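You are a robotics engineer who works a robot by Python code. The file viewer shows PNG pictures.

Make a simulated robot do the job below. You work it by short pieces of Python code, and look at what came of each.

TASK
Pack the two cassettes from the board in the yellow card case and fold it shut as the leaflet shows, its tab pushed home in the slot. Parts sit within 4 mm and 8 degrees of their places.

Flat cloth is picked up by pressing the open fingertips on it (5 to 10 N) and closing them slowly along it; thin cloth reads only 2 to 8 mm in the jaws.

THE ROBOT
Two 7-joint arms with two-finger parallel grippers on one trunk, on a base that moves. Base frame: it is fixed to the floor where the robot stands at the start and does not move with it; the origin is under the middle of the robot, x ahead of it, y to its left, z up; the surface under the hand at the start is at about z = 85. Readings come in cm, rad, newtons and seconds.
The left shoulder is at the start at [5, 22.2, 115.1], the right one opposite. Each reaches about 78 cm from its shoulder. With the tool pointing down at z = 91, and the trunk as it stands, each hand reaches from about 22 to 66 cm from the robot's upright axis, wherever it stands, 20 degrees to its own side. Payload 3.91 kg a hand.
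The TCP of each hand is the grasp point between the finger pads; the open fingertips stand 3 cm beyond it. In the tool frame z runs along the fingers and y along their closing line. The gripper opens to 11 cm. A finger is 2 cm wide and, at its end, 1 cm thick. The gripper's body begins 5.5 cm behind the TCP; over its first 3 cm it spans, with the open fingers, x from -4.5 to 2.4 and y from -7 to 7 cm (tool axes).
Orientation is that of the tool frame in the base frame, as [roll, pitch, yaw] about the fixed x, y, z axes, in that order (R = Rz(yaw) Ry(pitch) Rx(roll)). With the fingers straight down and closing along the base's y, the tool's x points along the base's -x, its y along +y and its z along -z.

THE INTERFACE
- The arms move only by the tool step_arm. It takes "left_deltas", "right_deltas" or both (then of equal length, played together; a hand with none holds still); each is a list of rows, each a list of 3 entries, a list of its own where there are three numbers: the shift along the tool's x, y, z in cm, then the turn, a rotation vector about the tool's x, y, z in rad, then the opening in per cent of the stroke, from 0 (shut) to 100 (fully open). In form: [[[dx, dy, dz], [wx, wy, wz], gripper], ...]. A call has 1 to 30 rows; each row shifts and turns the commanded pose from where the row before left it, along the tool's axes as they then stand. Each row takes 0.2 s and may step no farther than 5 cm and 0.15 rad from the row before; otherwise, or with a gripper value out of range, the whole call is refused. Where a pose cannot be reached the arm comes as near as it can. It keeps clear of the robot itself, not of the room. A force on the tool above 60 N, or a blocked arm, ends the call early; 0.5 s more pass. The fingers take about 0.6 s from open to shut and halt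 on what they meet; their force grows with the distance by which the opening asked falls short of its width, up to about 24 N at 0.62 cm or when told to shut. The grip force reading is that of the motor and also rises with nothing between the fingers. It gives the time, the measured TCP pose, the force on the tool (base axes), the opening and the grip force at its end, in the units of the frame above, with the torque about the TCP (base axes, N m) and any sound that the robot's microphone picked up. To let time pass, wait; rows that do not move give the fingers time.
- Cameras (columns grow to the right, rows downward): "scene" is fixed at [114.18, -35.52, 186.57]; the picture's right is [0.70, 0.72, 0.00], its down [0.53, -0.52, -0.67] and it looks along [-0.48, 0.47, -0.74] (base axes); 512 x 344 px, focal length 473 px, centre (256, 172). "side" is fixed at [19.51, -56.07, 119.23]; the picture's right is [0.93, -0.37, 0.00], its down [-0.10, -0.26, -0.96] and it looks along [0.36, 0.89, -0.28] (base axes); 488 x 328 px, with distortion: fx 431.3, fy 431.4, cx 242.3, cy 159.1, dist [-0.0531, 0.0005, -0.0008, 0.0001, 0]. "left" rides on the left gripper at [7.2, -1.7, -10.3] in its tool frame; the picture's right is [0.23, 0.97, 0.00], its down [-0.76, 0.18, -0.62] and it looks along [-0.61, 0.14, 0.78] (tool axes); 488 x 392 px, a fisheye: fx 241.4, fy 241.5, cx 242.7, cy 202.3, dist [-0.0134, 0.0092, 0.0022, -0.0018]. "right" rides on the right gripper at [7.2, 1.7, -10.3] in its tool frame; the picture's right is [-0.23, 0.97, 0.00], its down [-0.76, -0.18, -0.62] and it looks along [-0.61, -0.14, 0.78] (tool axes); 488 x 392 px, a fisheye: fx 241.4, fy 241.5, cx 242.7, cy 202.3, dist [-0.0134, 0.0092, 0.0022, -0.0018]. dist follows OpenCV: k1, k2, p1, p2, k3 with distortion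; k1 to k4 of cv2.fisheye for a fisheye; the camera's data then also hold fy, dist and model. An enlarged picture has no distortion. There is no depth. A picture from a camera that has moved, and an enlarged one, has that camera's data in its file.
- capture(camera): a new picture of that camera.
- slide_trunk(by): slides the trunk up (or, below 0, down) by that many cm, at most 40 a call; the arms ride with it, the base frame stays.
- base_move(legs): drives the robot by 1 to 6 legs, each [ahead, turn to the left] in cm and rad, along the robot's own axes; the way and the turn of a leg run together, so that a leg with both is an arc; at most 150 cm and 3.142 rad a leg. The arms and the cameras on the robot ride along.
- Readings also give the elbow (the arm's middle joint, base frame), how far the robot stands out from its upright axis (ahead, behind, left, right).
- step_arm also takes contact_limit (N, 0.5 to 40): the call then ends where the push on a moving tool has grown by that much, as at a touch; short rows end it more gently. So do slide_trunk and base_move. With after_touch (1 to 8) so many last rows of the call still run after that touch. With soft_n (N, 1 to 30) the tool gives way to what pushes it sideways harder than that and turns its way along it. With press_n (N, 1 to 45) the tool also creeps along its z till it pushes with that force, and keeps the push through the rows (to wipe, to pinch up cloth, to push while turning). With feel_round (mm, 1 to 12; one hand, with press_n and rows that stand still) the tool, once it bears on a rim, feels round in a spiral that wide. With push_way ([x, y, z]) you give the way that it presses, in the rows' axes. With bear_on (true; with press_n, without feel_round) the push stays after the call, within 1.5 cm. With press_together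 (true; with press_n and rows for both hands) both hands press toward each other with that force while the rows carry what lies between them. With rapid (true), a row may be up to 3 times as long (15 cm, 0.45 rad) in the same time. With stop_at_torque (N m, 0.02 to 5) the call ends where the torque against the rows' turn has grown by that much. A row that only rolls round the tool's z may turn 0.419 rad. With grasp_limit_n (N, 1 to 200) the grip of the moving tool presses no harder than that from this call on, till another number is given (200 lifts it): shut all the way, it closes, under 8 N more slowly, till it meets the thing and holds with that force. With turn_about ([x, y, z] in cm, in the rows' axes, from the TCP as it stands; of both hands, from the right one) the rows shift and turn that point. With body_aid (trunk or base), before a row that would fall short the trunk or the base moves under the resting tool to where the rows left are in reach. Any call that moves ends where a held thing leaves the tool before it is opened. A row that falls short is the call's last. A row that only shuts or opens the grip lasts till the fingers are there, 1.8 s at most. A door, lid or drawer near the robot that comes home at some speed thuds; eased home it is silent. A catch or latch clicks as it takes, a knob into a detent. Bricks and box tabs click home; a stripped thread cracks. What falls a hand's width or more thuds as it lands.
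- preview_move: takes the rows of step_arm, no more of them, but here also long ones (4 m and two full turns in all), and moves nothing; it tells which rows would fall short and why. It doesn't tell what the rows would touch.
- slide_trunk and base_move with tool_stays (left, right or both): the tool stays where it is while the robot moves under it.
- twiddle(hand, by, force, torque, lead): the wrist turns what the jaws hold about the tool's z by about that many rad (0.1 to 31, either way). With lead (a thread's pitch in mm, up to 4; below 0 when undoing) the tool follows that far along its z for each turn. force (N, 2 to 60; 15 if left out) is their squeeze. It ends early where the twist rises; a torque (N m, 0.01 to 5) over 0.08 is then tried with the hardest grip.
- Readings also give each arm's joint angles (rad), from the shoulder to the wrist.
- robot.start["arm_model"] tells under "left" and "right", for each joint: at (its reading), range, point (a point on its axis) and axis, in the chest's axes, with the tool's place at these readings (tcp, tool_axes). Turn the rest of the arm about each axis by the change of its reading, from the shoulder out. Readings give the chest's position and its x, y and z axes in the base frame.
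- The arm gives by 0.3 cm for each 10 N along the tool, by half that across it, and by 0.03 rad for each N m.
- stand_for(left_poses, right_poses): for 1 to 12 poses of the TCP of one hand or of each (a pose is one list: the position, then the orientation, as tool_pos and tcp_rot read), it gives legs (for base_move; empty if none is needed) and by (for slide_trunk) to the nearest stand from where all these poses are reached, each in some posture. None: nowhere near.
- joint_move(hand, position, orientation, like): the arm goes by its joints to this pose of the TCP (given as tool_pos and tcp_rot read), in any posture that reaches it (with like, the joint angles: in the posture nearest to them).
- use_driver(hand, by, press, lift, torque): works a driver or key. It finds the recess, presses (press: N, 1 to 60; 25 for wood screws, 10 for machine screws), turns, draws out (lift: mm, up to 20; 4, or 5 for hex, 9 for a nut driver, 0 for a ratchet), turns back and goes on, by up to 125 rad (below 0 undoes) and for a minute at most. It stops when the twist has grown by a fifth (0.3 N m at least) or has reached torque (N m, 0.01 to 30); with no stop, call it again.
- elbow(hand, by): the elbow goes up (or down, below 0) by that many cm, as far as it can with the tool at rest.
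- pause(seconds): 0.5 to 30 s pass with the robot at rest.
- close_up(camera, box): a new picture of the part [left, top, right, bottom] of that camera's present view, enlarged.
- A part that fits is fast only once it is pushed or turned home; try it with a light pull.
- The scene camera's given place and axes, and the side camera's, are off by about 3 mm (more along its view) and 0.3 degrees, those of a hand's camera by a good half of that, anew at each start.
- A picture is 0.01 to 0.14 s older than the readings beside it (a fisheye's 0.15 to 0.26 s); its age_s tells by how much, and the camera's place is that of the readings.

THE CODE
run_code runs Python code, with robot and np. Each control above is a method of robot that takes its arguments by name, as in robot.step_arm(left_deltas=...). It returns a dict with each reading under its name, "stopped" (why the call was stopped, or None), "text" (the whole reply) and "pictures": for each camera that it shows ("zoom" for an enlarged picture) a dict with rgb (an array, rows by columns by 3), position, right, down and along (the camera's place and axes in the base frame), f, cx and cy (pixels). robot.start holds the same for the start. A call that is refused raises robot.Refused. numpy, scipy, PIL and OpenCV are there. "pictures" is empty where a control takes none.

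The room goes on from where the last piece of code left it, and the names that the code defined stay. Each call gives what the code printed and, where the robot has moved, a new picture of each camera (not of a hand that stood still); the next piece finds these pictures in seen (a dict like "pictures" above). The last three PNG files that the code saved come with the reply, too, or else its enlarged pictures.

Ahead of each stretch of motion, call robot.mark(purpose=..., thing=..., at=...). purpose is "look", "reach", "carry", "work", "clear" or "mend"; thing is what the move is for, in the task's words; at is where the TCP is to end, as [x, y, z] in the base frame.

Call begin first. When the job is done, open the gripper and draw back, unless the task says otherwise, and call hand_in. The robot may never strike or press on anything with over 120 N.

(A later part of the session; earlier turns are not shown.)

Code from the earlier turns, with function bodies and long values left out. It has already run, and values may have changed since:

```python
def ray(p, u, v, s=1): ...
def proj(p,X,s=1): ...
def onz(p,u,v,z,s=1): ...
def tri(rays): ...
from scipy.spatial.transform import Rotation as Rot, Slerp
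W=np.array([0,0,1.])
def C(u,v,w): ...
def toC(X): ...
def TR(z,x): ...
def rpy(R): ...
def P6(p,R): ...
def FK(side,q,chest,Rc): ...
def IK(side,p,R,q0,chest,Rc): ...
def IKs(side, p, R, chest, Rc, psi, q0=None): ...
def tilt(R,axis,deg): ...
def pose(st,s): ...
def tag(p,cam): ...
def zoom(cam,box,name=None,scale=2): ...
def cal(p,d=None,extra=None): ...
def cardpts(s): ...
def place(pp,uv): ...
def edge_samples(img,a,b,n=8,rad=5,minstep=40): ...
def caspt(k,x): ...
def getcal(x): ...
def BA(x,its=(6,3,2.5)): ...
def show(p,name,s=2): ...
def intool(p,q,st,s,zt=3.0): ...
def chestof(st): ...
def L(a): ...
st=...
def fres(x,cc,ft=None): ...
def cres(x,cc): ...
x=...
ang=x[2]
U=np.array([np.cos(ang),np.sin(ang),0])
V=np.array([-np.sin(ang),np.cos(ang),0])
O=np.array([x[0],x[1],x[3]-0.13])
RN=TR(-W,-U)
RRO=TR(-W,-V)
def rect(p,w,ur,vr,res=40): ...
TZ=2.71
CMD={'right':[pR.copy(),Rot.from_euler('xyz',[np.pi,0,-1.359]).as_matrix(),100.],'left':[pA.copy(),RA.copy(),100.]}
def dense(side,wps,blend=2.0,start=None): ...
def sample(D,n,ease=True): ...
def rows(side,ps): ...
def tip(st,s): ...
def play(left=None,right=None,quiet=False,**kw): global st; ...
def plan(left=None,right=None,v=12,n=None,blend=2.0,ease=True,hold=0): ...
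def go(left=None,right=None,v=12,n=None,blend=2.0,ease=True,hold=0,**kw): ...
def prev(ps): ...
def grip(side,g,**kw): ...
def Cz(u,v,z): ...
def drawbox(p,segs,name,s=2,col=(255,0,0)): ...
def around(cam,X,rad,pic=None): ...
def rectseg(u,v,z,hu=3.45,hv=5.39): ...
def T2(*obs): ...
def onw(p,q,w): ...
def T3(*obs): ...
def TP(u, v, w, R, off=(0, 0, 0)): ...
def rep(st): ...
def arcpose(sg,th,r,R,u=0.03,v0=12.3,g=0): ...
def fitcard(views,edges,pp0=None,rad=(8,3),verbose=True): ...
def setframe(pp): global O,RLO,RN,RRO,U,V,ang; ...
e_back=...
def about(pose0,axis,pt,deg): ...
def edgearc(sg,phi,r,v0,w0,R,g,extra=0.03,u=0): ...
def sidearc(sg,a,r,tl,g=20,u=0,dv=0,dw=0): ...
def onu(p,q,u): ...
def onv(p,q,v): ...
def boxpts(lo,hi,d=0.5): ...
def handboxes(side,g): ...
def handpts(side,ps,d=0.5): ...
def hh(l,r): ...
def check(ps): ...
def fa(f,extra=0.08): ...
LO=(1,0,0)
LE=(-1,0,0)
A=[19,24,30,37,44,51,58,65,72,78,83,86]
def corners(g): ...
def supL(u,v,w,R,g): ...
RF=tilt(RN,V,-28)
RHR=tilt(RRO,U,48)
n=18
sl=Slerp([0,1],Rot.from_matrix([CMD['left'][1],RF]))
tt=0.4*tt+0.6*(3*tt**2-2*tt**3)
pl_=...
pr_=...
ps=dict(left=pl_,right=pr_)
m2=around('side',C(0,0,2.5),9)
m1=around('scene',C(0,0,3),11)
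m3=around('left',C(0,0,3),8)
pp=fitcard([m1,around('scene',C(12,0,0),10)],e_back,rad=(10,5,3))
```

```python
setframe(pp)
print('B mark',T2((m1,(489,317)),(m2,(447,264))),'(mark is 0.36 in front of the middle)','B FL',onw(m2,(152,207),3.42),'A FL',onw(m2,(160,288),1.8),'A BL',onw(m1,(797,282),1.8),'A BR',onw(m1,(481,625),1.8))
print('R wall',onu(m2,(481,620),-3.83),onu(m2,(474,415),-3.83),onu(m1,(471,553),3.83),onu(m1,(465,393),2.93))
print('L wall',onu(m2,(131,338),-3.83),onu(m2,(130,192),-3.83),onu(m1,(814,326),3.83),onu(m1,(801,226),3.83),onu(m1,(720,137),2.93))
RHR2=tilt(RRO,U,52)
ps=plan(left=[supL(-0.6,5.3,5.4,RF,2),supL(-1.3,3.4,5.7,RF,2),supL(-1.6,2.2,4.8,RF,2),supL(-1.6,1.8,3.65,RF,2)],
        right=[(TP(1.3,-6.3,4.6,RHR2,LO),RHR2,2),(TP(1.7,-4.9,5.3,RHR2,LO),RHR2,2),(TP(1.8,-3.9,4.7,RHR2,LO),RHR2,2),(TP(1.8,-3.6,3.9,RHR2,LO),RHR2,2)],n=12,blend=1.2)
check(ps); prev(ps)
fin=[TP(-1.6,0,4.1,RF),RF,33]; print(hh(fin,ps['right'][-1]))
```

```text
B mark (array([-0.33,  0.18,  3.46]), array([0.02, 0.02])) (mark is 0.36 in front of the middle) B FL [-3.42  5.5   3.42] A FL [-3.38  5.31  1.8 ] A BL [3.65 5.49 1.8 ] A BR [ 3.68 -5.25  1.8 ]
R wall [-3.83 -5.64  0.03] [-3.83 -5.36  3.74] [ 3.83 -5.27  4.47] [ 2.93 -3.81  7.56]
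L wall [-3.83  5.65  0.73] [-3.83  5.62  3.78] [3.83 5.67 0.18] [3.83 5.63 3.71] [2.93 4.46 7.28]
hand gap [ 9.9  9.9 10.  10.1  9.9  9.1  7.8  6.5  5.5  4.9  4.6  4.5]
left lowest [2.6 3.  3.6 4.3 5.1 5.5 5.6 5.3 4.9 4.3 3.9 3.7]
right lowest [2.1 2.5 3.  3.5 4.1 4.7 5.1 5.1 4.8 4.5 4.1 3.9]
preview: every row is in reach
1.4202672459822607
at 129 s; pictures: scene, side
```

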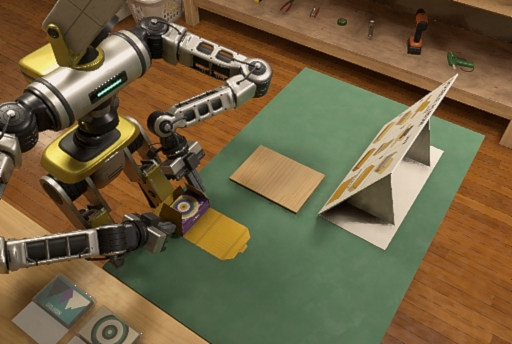

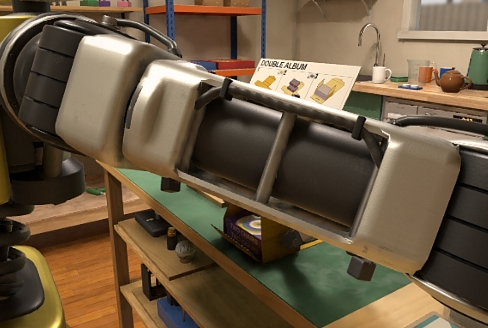

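```python
robot.mark(purpose="work",thing="side flaps of the card case",at=L(ps['left'][-1][0]))
ps={k:v+v[-1:]*2 for k,v in ps.items()}
play(**ps)
m2=around('side',C(0,0,2.5),9); show(m2,'b.png')
m1=around('scene',C(0,0,3),11); show(m1,'a.png')
m3=around('left',C(0,0,3),7); show(m3,'c.png')
pp=fitcard([m1,around('scene',C(12,0,0),10)],e_back,rad=(10,5,3))
```

```text
L tip [-2.92  5.21  3.16] err [-1.18  2.06 -0.9 ] rot [4.66 3.23 1.72] F [-1.02  0.94  0.4 ] M [ 0.04  0.05 -0.01] gap 0.01 gf 0.2
  R tip [ 3.73 -5.39  5.6 ] err [ 1.73 -2.35  0.97] rot [-1.42 -2.34 -3.41] F [-0.32 -0.54  0.6 ] M [0.   0.02 0.02] gap 0.24 gf 0.0
  t 131.5 ['stopped in row 13 (left hand): the force on the tool passed its limit at 60 N (the readings are from after the stop); the commanded pose is now the measured one']
Traceback (most recent call last):
  File "code69", line 7, in <module>
    pp=fitcard([m1,around('scene',C(12,0,0),10)],e_back,rad=(10,5,3))
  File "code36", line 17, in fitcard
    s=least_squares(f,pp,loss='cauchy',f_scale=0.7); pp=s.x
  File "code36", line 16, in f
    return np.concatenate(r)
           ~~~~~~~~~~~~~~^^^
ValueError: need at least one array to concatenate
at 132 s; hardest force stop 60 N; pictures: scene, right, left, side, b.png, a.png, c.png
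```

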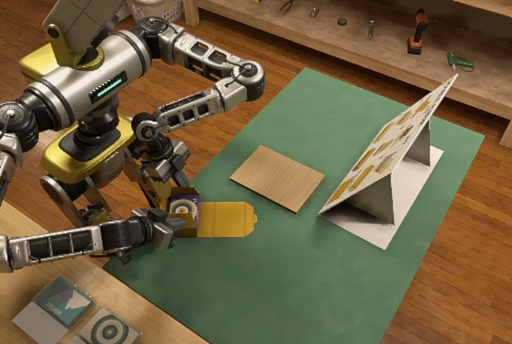

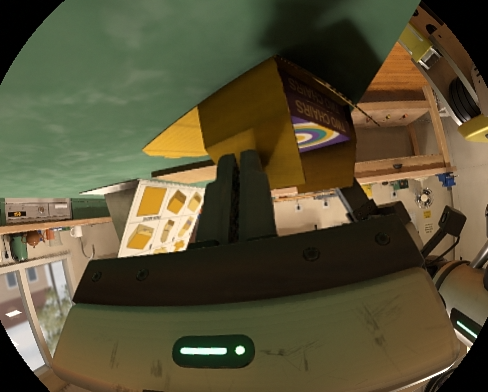

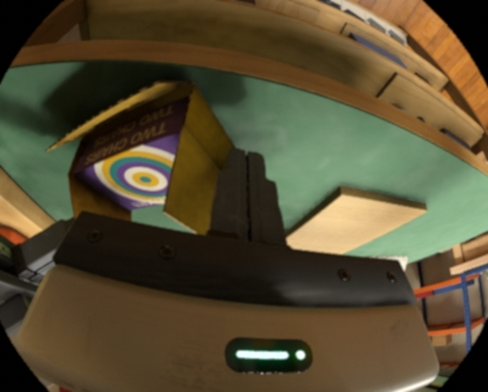

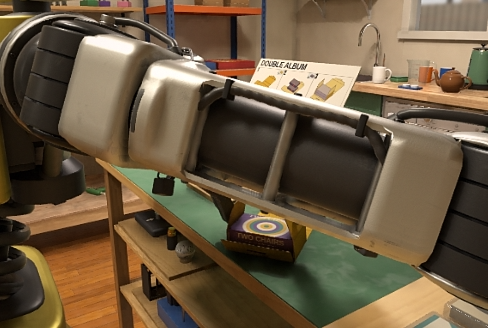

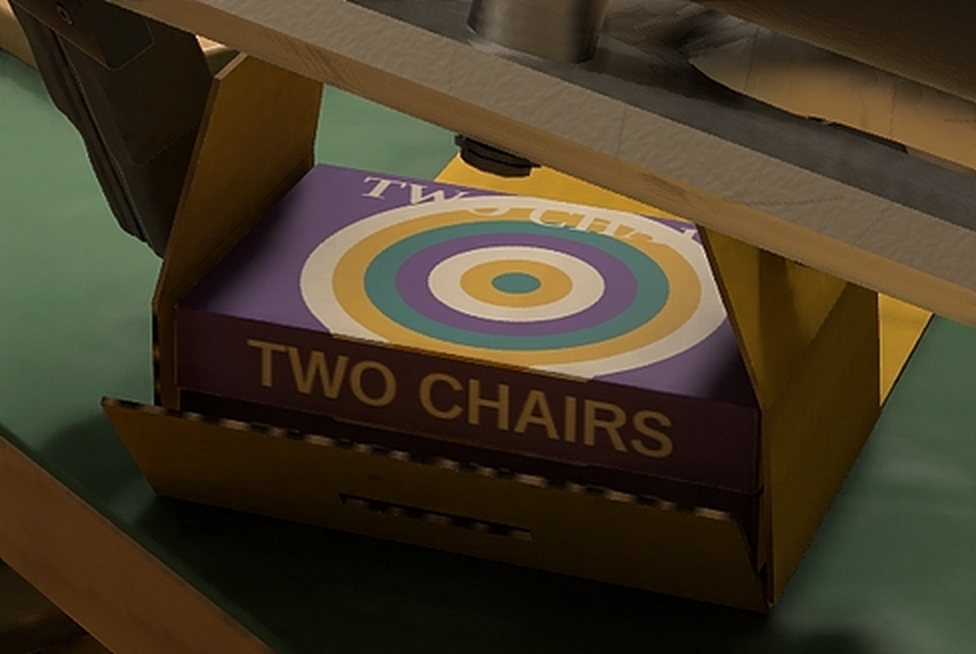

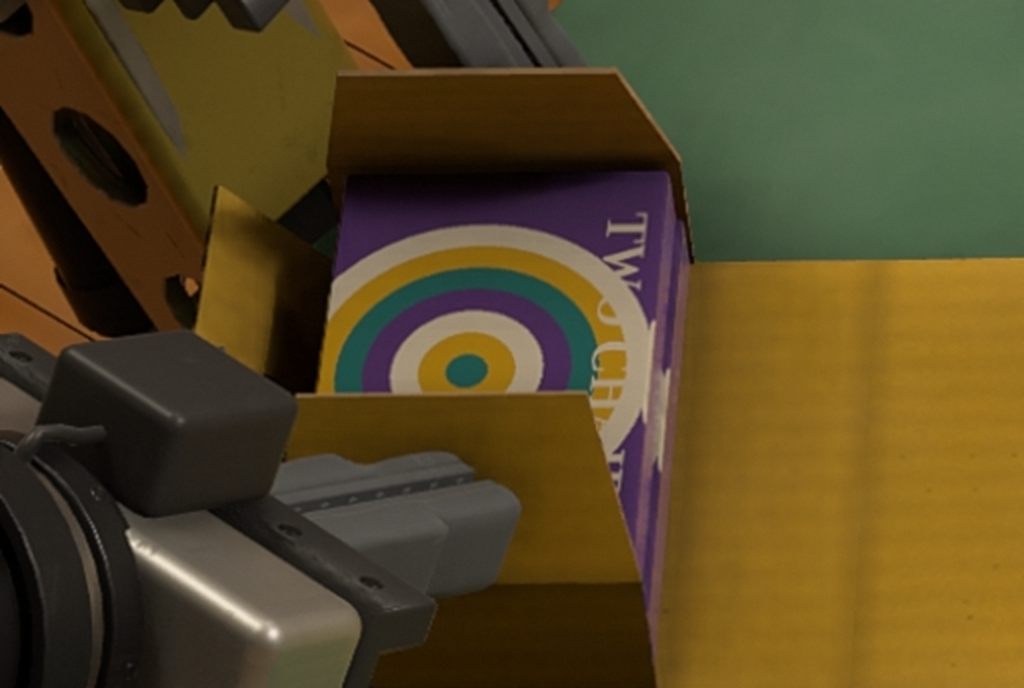

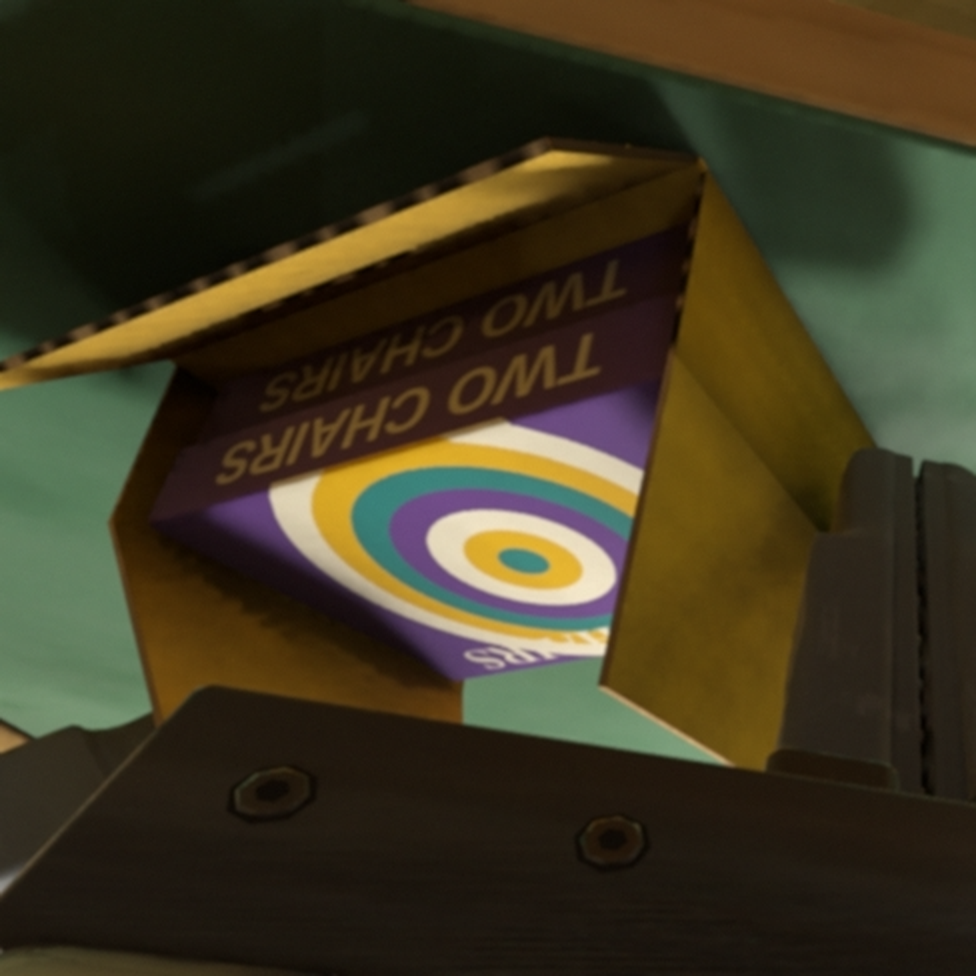

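```python
print(st['text'])
n1=around('scene',C(6,5,0),15); n2=around('side',C(0,0,2),9); n3=zoom('right',[130,35,385,250]); n4=zoom('left',[35,60,290,250])
show(n1,'a.png'); show(n2,'b.png'); show(n3,'c.png')
print(onw(m1,(693,261),0.13),onw(m2,(768,611),0.0),onw(m2,(157,493),0.0),T2((m1,(467,370)),(m2,(517,283))))
```

```text
time: 131.5
left_tool_pos: [42.13, 7.67, 90.89]
left_tcp_rot: [3.051, 0.432, -2.938]
left_force: [-1.2, 0.7, 0.4]
left_moment: [0.03, 0.06, -0.01]
left_finger_gap: 0.01
left_finger_force: 0.2
left_joint angles: [1.463, 0.168, -1.747, 2.215, 1.04, -1.777, 2.093]
left_elbow: [42.1, 31.81, 110.98]
right_tool_pos: [52.17, -2.89, 92.6]
right_tcp_rot: [-3.076, 0.883, -1.366]
right_force: [-0.2, -0.6, 0.6]
right_moment: [0.0, 0.02, 0.02]
right_finger_gap: 0.24
right_finger_force: 0.0
right_joint angles: [1.225, 1.094, -1.515, 2.032, 1.976, -0.73, -0.955]
right_elbow: [40.5, -42.7, 109.27]
left joints allow a turn about the tool's z of: [5.411, -1.047]
right joints allow a turn about the tool's z of: [4.538, -2.094]
trunk travel left (down, up): [-38.9, 9.4]
robot x, y, heading: [12.22, 0.94, 0.173]
stands out: [43.9, 29.3, 31.8, 54.0]
chest position: [12.36, 1.11, 114.73]
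chest axes: [[0.984, 0.1781, -0.0002], [-0.1781, 0.984, -0.0001], [0.0002, 0.0001, 1.0]]
stops so far: 2, the hardest at 60 N
stopped in row 13 (left hand): the force on the tool passed its limit at 60 N (the readings are from after the stop); the commanded pose is now the measured one
[0.48 5.67 0.13] [ 0.44 -8.1   0.  ] [-5.98  1.28  0.  ] (array([ 0.22, -1.2 ,  3.49]), array([0., 0.]))
at 132 s; pictures: a.png, b.png, c.png
```

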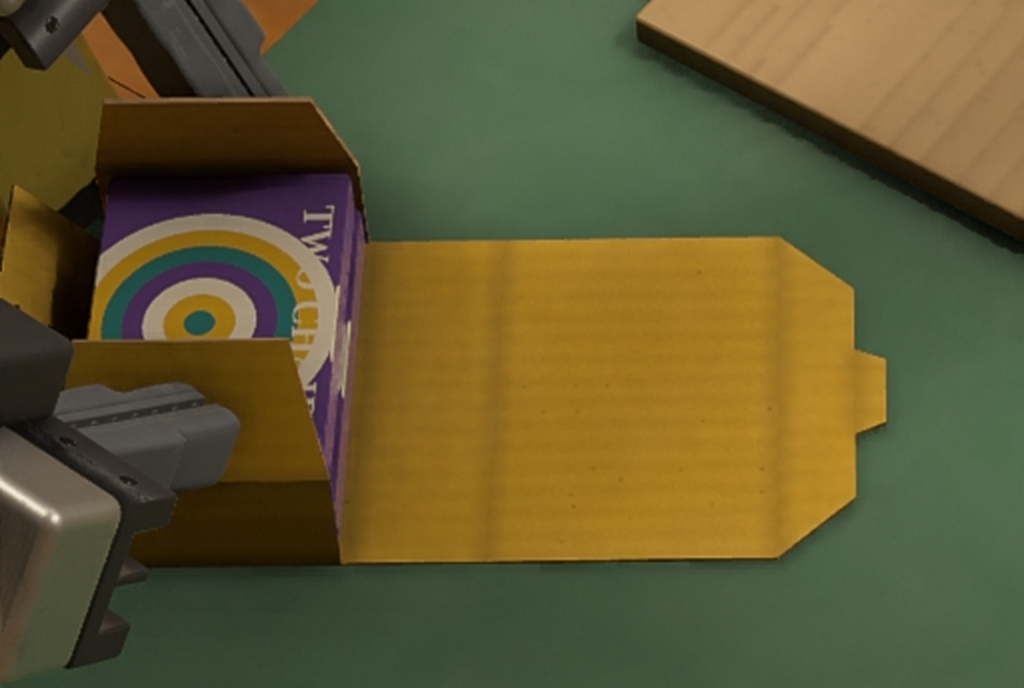

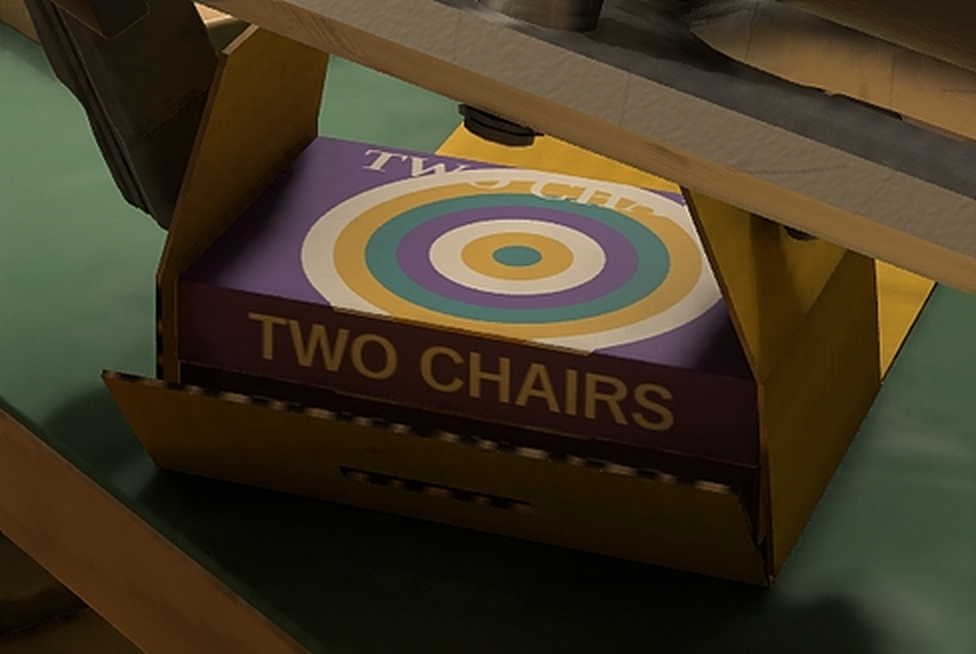

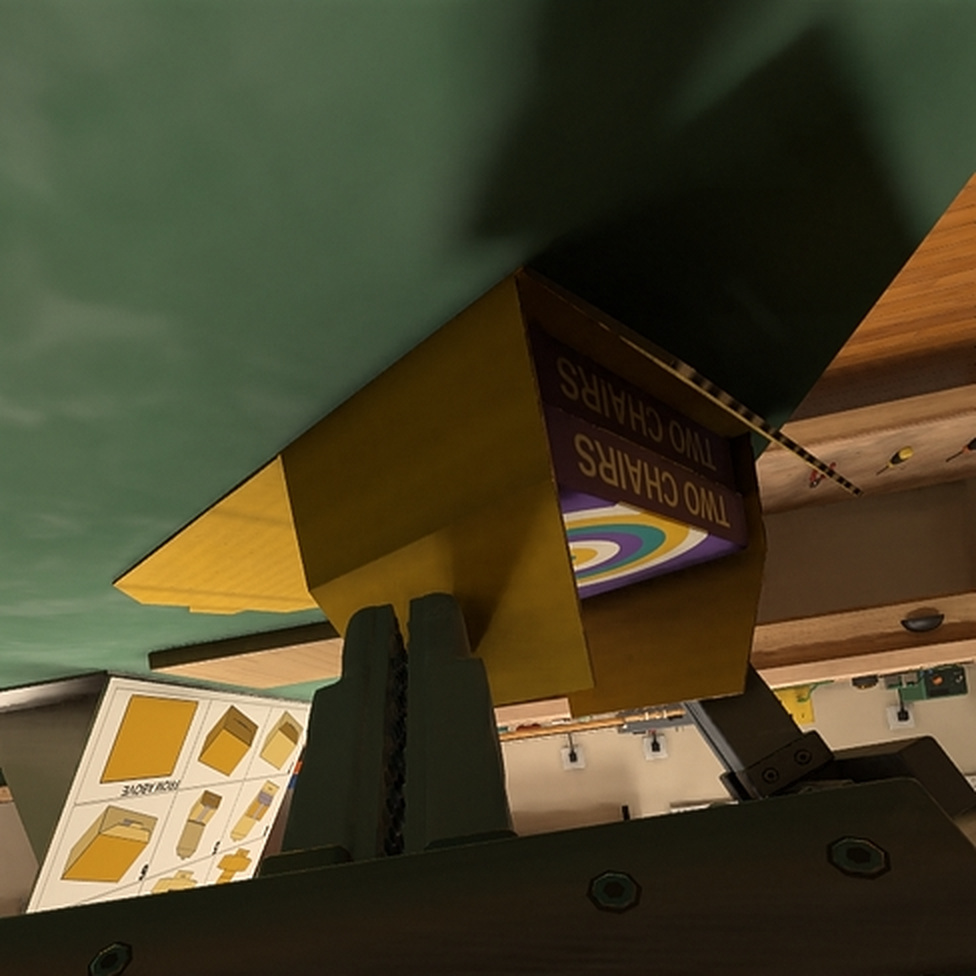

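```python
Oo,Uo,Vo,ango=O.copy(),U.copy(),V.copy(),ang
pa,pb=onz(cal(n1),778,236,x[3],2),onz(cal(n1),779,557,x[3],2); d=(pa-pb)/np.linalg.norm(pa-pb); a0=np.arctan2(-d[0],d[1]); c0=(pa+pb)/2-16.0*np.array([np.cos(a0),np.sin(a0),0])
pp=fitcard([n1],e_back,pp0=[c0[0],c0[1],a0],rad=(5,3)); setframe(pp)
print('B mark',T2((m1,(467,370)),(m2,(517,283))),'B FL',T2((m1,(347,175)),(m2,(176,307))),'B BL',T2((m1,(668,172)),(m2,(318,165))),'A BL',onw(m1,(684,222),1.8))
print('corners',onw(n2,(768,585),0.0),onw(n2,(157,467),0.0))
for s in('left','right'):
    P_,R_=pose(st,s); print(s,np.array([toC(P_+R_@(k+[0,0,TZ])) for k in corners(2)])[[1,3,5,7]])
print(onu(m1,(682,160),3.83),onu(m1,(616,70),2.93),onu(m1,(640,582),3.83),onu(m1,(587,394),2.93))
```

```text
card shift [ 0.54 -1.2 ] turn 34.50604123600809 med res 0.18998308463262775 56
B mark (array([-0.27,  0.19,  3.49]), array([0., 0.])) B FL (array([-3.35,  5.6 ,  3.42]), array([0.01, 0.01])) B BL (array([3.59, 5.56, 3.41]), array([0., 0.])) A BL [3.8  5.46 1.8 ]
corners [-4.03 -5.63  0.  ] [-4.01  5.73  0.  ]
left [[ 0.63  8.69  2.83]
 [-0.57  6.83  2.65]
 [ 2.12  7.65  3.67]
 [ 0.92  5.79  3.49]]
right [[-0.99 -5.09  4.79]
 [ 0.76 -6.45  4.88]
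 [-0.26 -4.05  6.33]
 [ 1.49 -5.41  6.42]]
[3.83 6.14 3.11] [2.93 4.86 7.66] [ 3.83 -5.75  4.15] [ 2.93 -3.52  7.5 ]
at 132 s; pictures: none, as the robot has not moved
```

```python
def sup2(Oc,a,d,RL_,RR_,wl=2.1,wr=3.05,ul=0,ur=0.1):
    Uc=np.array([np.cos(a),np.sin(a),0]); Vc=np.array([-np.sin(a),np.cos(a),0])
    KL=corners(2)@RL_.T; KR=corners(2)@RR_.T
    l=Oc+ul*Uc+(d-(KL@Vc).min())*Vc+(wl-(KL@W).min())*W-TZ*RL_[:,2]
    r=Oc+ur*Uc+(-d-(KR@Vc).max())*Vc+(wr-(KR@W).max())*W-TZ*RR_[:,2]
    return [l,RL_,2],[r,RR_,2]
for s in('left','right'): CMD[s]=[*pose(st,s),2]
Ot=Oo+2.3*Uo-0.3*Vo
robot.mark(purpose="mend",thing="card case (turn it back square)",at=L(sup2(Ot,ango,5.9,RF,RHR)[0][0]))
l1,r1=sup2(O,ang,6.4,RF,RHR,wr=4.2); l2,r2=sup2(O,ang,5.95,RF,RHR)
ps=plan(left=[l1,l2],right=[r1,r2],n=8,blend=1); check(ps); prev(ps)
if play(**ps,contact_limit=5):
    tt=np.arange(1,11)/10; tt=0.4*tt+0.6*(3*tt**2-2*tt**3)
    pr2=[sup2(O+(Ot-O)*t,ang+(ango-ang)*t,5.9,RF,RHR) for t in tt]
    play(left=[a for a,b in pr2]+[pr2[-1][0]]*2,right=[b for a,b in pr2]+[pr2[-1][1]]*2,contact_limit=6)
n1=around('scene',Ot+6*Uo,16); show(n1,'a.png')
n2=around('side',Ot+2*W,9); show(n2,'b.png')
```

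```text
hand gap [ 8.9  9.4 10.1 10.8 11.6 11.9 11.7 11.5]
left lowest [2.6 2.5 2.4 2.3 2.2 2.1 2.1 2.1]
right lowest [4.6 4.3 3.9 3.4 2.9 2.3 1.8 1.6]
preview: every row is in reach
  L tip [0.   7.57 2.78] err [0.   0.24 0.2 ] rot [-0.67 -0.12 -0.1 ] F [-0.91  0.24  0.3 ] M [ 0.01 -0.    0.  ] gap 0.18 gf 0.2
  R tip [-0.01 -7.41  2.89] err [-0.1  -0.29  0.58] rot [0.21 0.07 0.14] F [-0.44 -0.41  0.3 ] M [-0.04 -0.01  0.  ] gap 0.24 gf 0.1
  t 134.2 ["stopped in row 8 (right hand): the force on the tool changed by as much as was asked; the commanded pose now lies on the row's line, as far along as the tool got"]
at 134 s; pictures: scene, right, left, side, a.png, b.png
```

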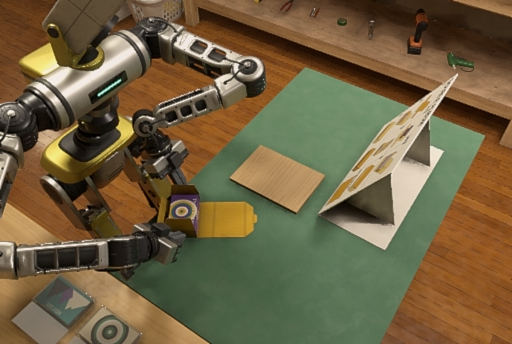

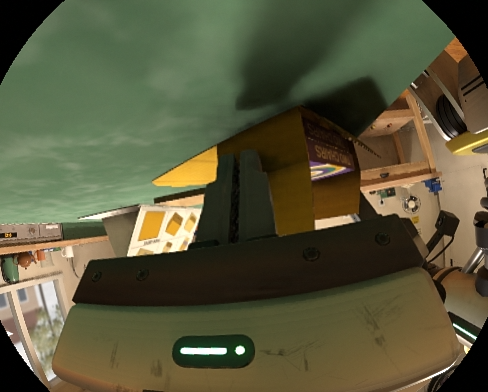

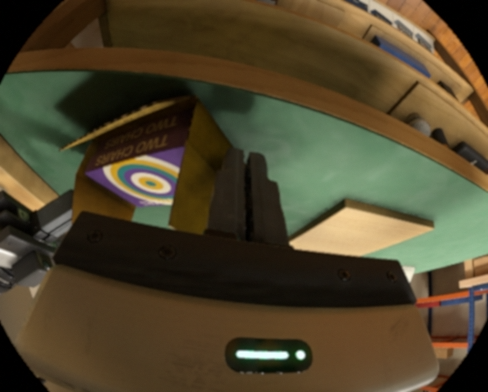

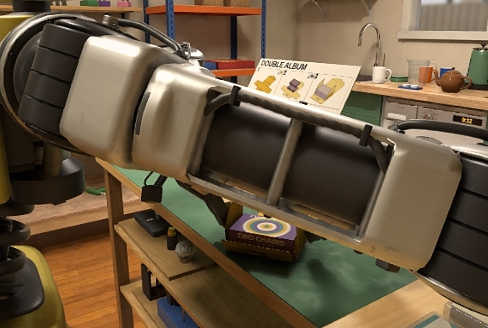

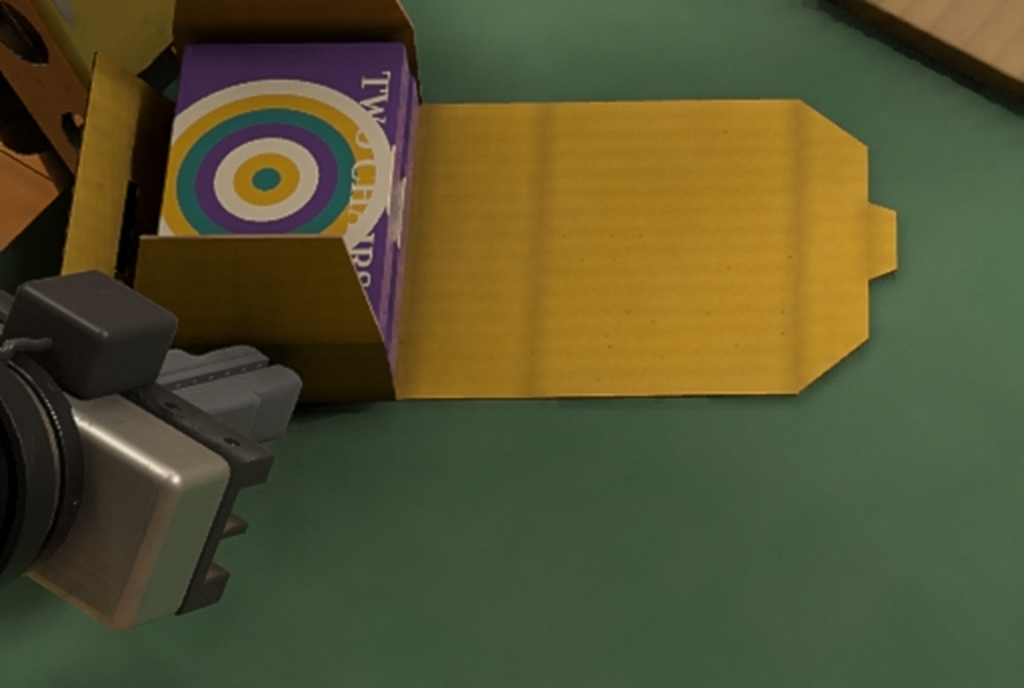

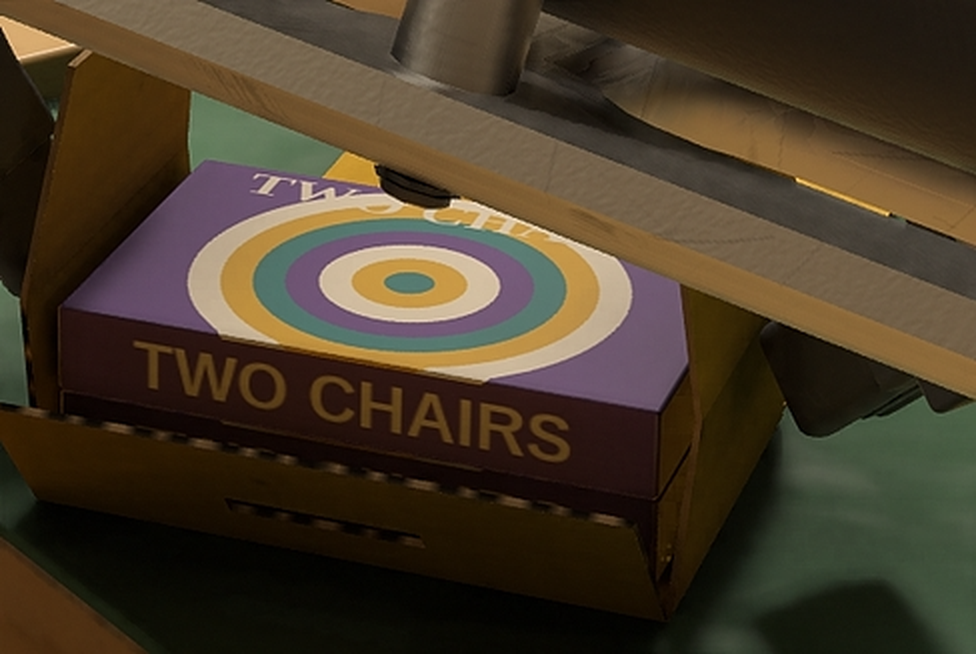

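```python
CMD['left'][1]=RF; CMD['right'][1]=RHR
tt=np.arange(1,11)/10; tt=0.4*tt+0.6*(3*tt**2-2*tt**3)
pr2=[sup2(O,ang,5.9,RF,RHR,wl=2.2,wr=3.8)]+[sup2(O+(Ot-O)*t,ang+(ango-ang)*t,5.87,RF,RHR,wl=2.2,wr=3.8) for t in tt]
play(left=[a for a,b in pr2]+[pr2[-1][0]]*2,right=[b for a,b in pr2]+[pr2[-1][1]]*2,contact_limit=7)
n1=around('scene',Ot+6*Uo,16); show(n1,'a.png')
n2=around('side',Ot+2*W,9); show(n2,'b.png')
```

```text
L tip [5.99 5.42 2.63] err [ 0.07 -0.05 -0.05] rot [-0.67 -0.12  0.02] meanF [0.2  0.37 0.09] M [-0.03  0.   -0.01] gap 0.18 gf 0.0
  R tip [-1.6  -5.75  3.02] err [ 0.07 -0.06 -0.04] rot [0.16 0.01 0.06] meanF [ 0.22 -0.57  0.27] M [-0.02 -0.01  0.01] gap 0.22 gf 0.0
  t 137.6 []
at 138 s; pictures: scene, right, left, side, a.png, b.png
```

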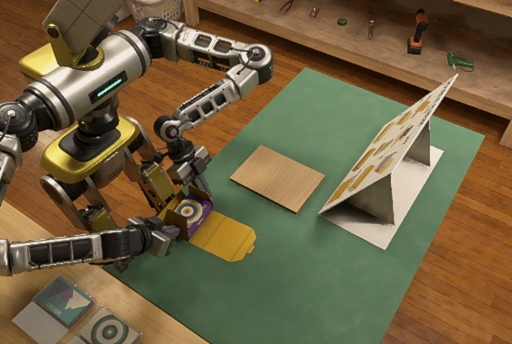

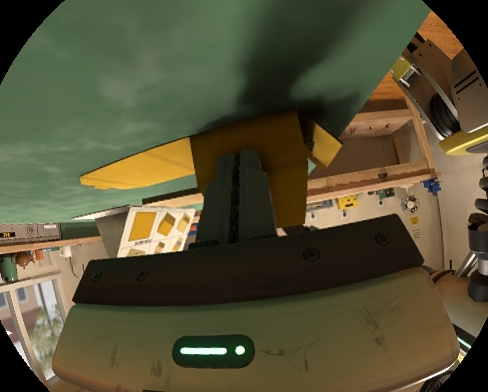

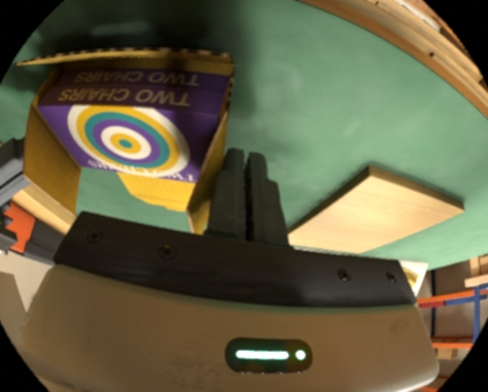

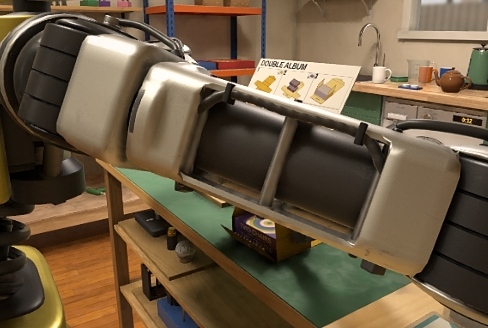

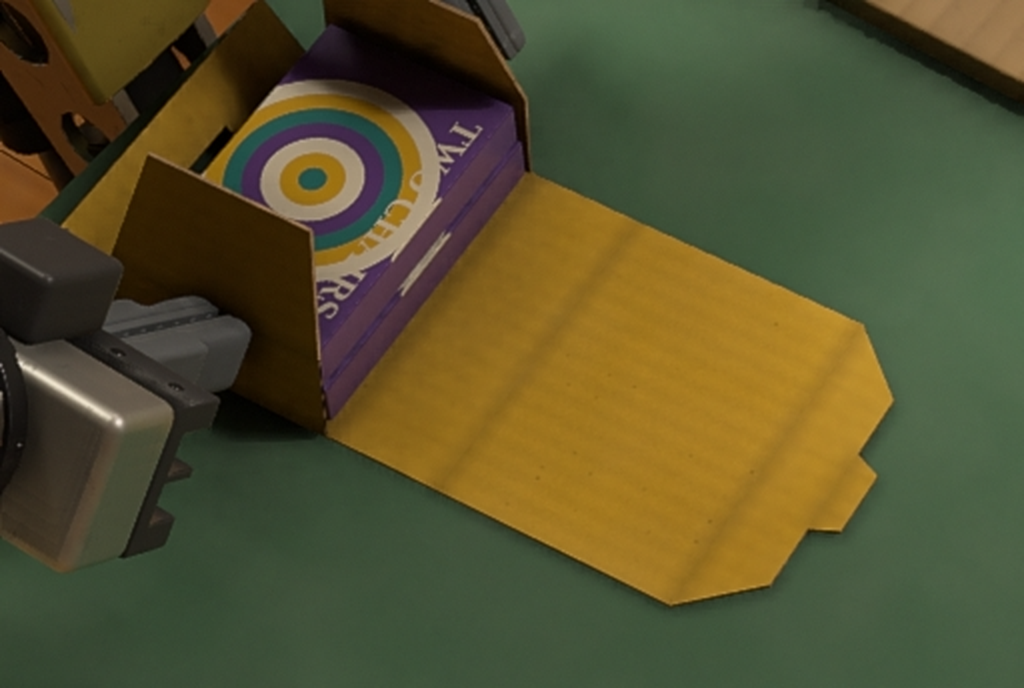

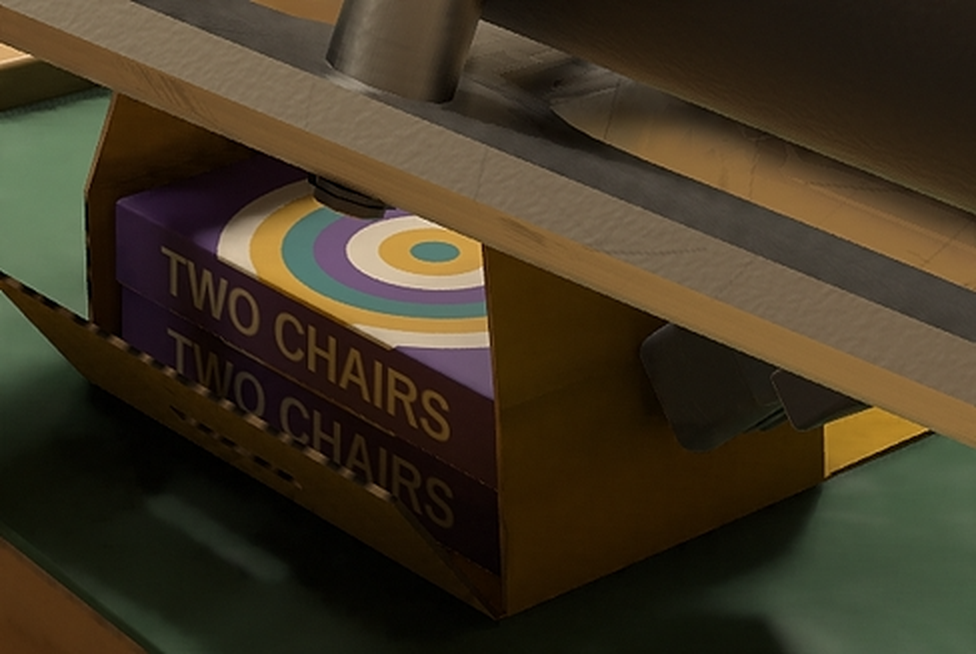

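```python
def lidfit(p,qa,qb,views=None):
    pa,pb=onz(cal(p),*qa,x[3],2),onz(cal(p),*qb,x[3],2); d=(pa-pb)/np.linalg.norm(pa-pb); a0=np.arctan2(-d[0],d[1]); c0=(pa+pb)/2-16.0*np.array([np.cos(a0),np.sin(a0),0])
    return fitcard(views or [p],e_back,pp0=[c0[0],c0[1],a0],rad=(5,3))
setframe(lidfit(n1,(863,323),(671,604))); print(O,np.degrees(ang))
RF=tilt(RN,V,-28); RHR=tilt(RRO,U,48); RHR2=tilt(RRO,U,52)
robot.mark(purpose="work",thing="side flaps of the card case",at=L(supL(-1.6,1.8,3.65,RF,2)[0]))
ps=plan(left=[supL(0.5,8.5,2.3,RF,2),supL(0.9,8.5,5.7,RF,2),supL(0.9,6.5,6.3,RF,2),supL(0.8,4.8,6.25,RF,2)],
        right=[(TP(0.3,-9.3,3.5,RHR,LE),RHR,2),(TP(0.7,-10.2,6.2,RHR,LE),RHR,2),(TP(0.9,-7.2,6.9,RHR,LE),RHR,2),(TP(1.0,-4.6,6.95,RHR,LE),RHR,2)],n=13,blend=0.9)
check(ps); prev(ps); play(**ps,contact_limit=4)
n1=around('scene',C(2,0,3),13); show(n1,'a.png')
n2=around('side',C(0,0,2.5),9); show(n2,'b.png')
```

```text
card shift [ 1.26 -0.14] turn -29.998537081745173 med res 0.14163167649663008 56
[48.9   3.43 85.28] 16.71479289158245
hand gap [10.2 11.1 12.2 13.7 15.1 15.4 15.3 14.  12.4 11.  10.   9.1  8.5]
left lowest [2.2 2.2 2.3 2.4 3.2 4.1 5.1 5.8 6.1 6.3 6.3 6.3 6.2]
right lowest [2.3 2.2 2.2 2.1 2.4 3.6 4.7 5.1 5.3 5.4 5.4 5.5 5.5]
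preview: every row is in reach
  L tip [0.81 5.84 6.55] err [-0.02 -0.05 -0.18] rot [-0.53 -0.59 -0.12] F [ 0.36  0.52 -0.4 ] M [ 0.03 -0.02 -0.05] gap 0.21 gf 0.1
  R tip [ 1.08 -5.25  6.19] err [ 0.09  0.01 -0.03] rot [ 0.24  0.25 -0.06] F [ 0.23 -0.28  0.  ] M [0.01 0.02 0.02] gap 0.25 gf 0.6
  t 142.7 []
at 143 s; pictures: scene, right, left, side, a.png, b.png
```

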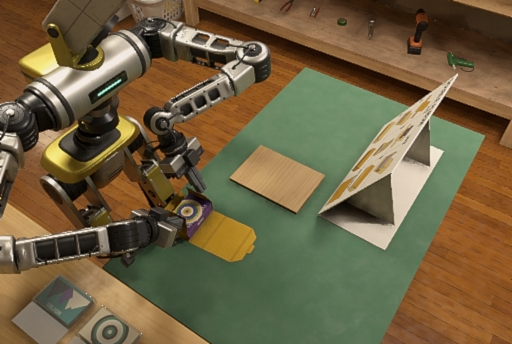

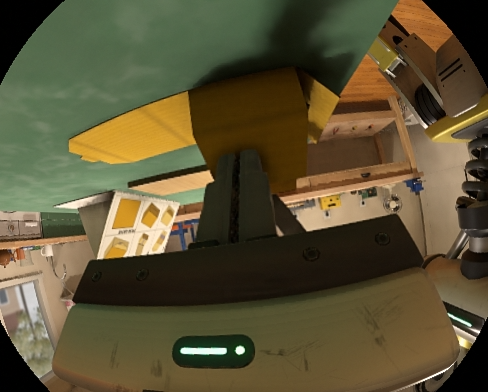

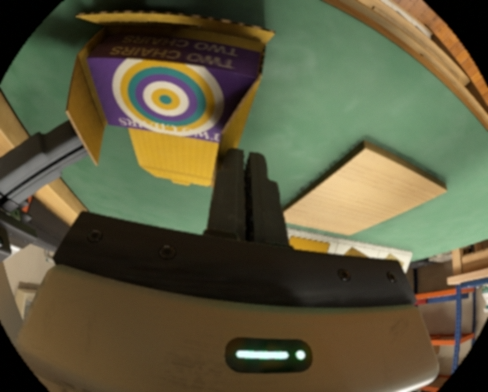

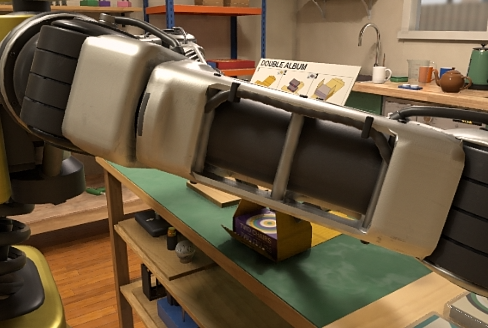

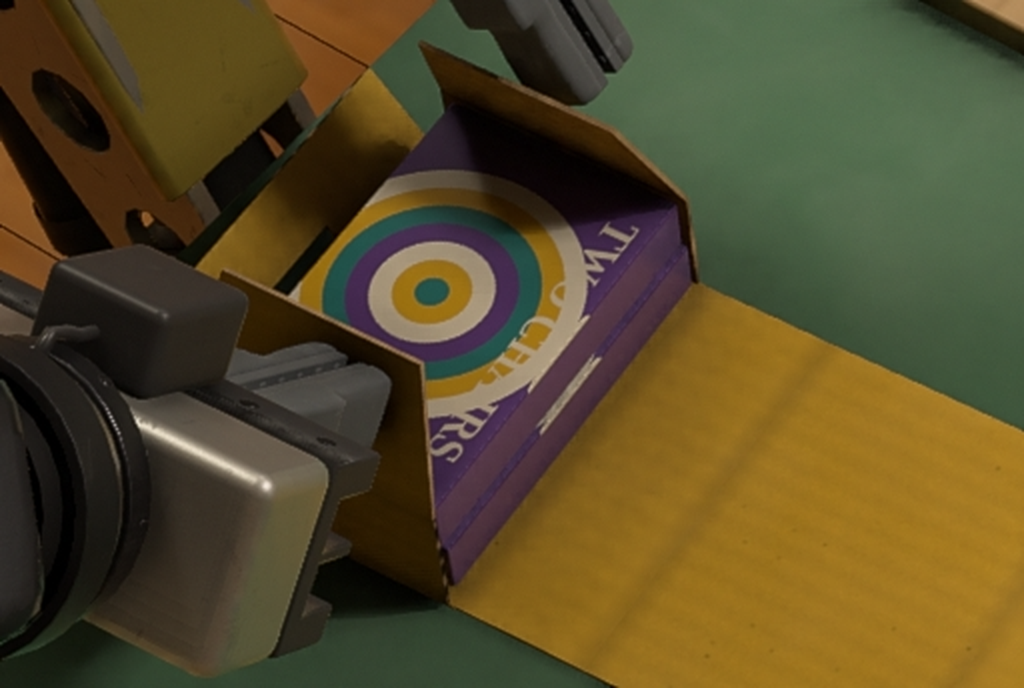

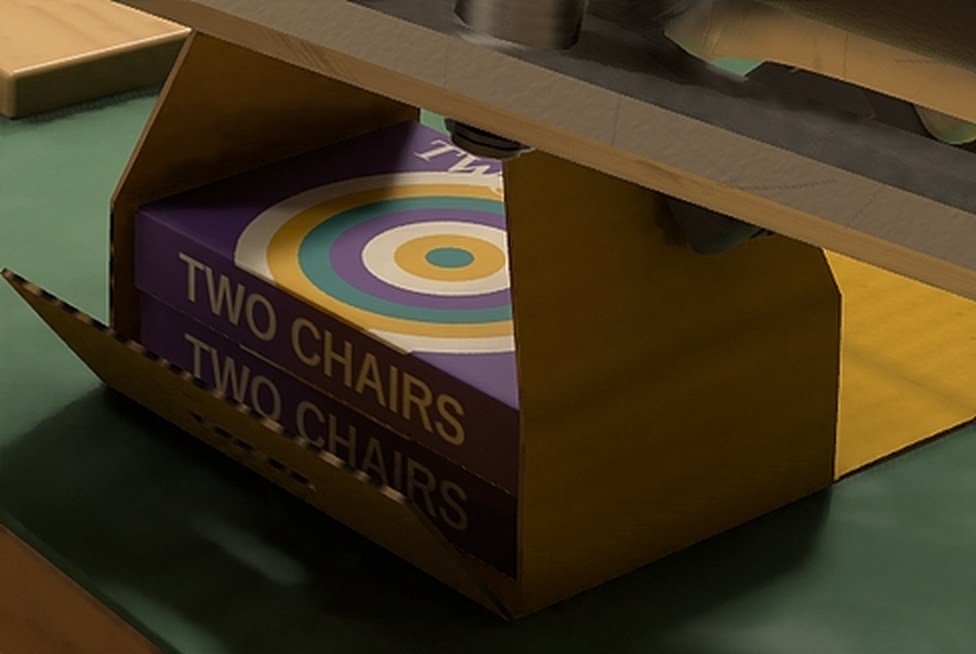

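```python
setframe(fitcard([n1,around('scene',C(12,0,0),10)],e_back,rad=(8,3)))
ps=plan(left=[supL(0.5,3.3,5.8,RF,2),supL(-0.6,2.3,4.8,RF,2),supL(-1.5,1.85,3.85,RF,2)],
        right=[(TP(1.1,-4.3,5.1,RHR,LO),RHR,2),(TP(1.4,-3.8,4.7,RHR2,LO),RHR2,2),(TP(1.6,-3.6,3.95,RHR2,LO),RHR2,2)],n=9,blend=0.7,hold=2)
check(ps); play(**ps,contact_limit=6)
n1=around('scene',C(1,0,3),11); show(n1,'a.png')
n2=around('side',C(0,0,2.5),9); show(n2,'b.png')
n3=around('left',C(0,0,3),7); show(n3,'c.png')
```

```text
card shift [ 0.02 -0.  ] turn -0.014210955047238684 med res 0.25125196008705986 65
hand gap [8.1 7.3 6.3 5.4 5.  4.9 4.7 4.5 4.4 4.4 4.4]
left lowest [6.2 6.1 5.9 5.5 5.1 4.7 4.3 4.  3.9 3.9 3.9]
right lowest [5.4 5.4 5.3 5.1 4.9 4.7 4.4 4.1 4.  4.  4. ]
  L tip [-1.52  2.85  4.34] err [-0.05 -0.08  0.01] rot [-0.63 -0.71 -0.18] meanF [-0.17 -0.29  0.01] M [ 0.   -0.02 -0.03] gap 0.19 gf 0.1
  R tip [ 1.55 -2.98  4.73] err [-0.05  0.01 -0.  ] rot [-0.15  0.02  0.09] meanF [-0.03 -0.11  0.83] M [-0.01  0.    0.  ] gap 0.25 gf 0.2
  t 145.4 []
at 145 s; pictures: scene, right, left, side, a.png, b.png, c.png
```

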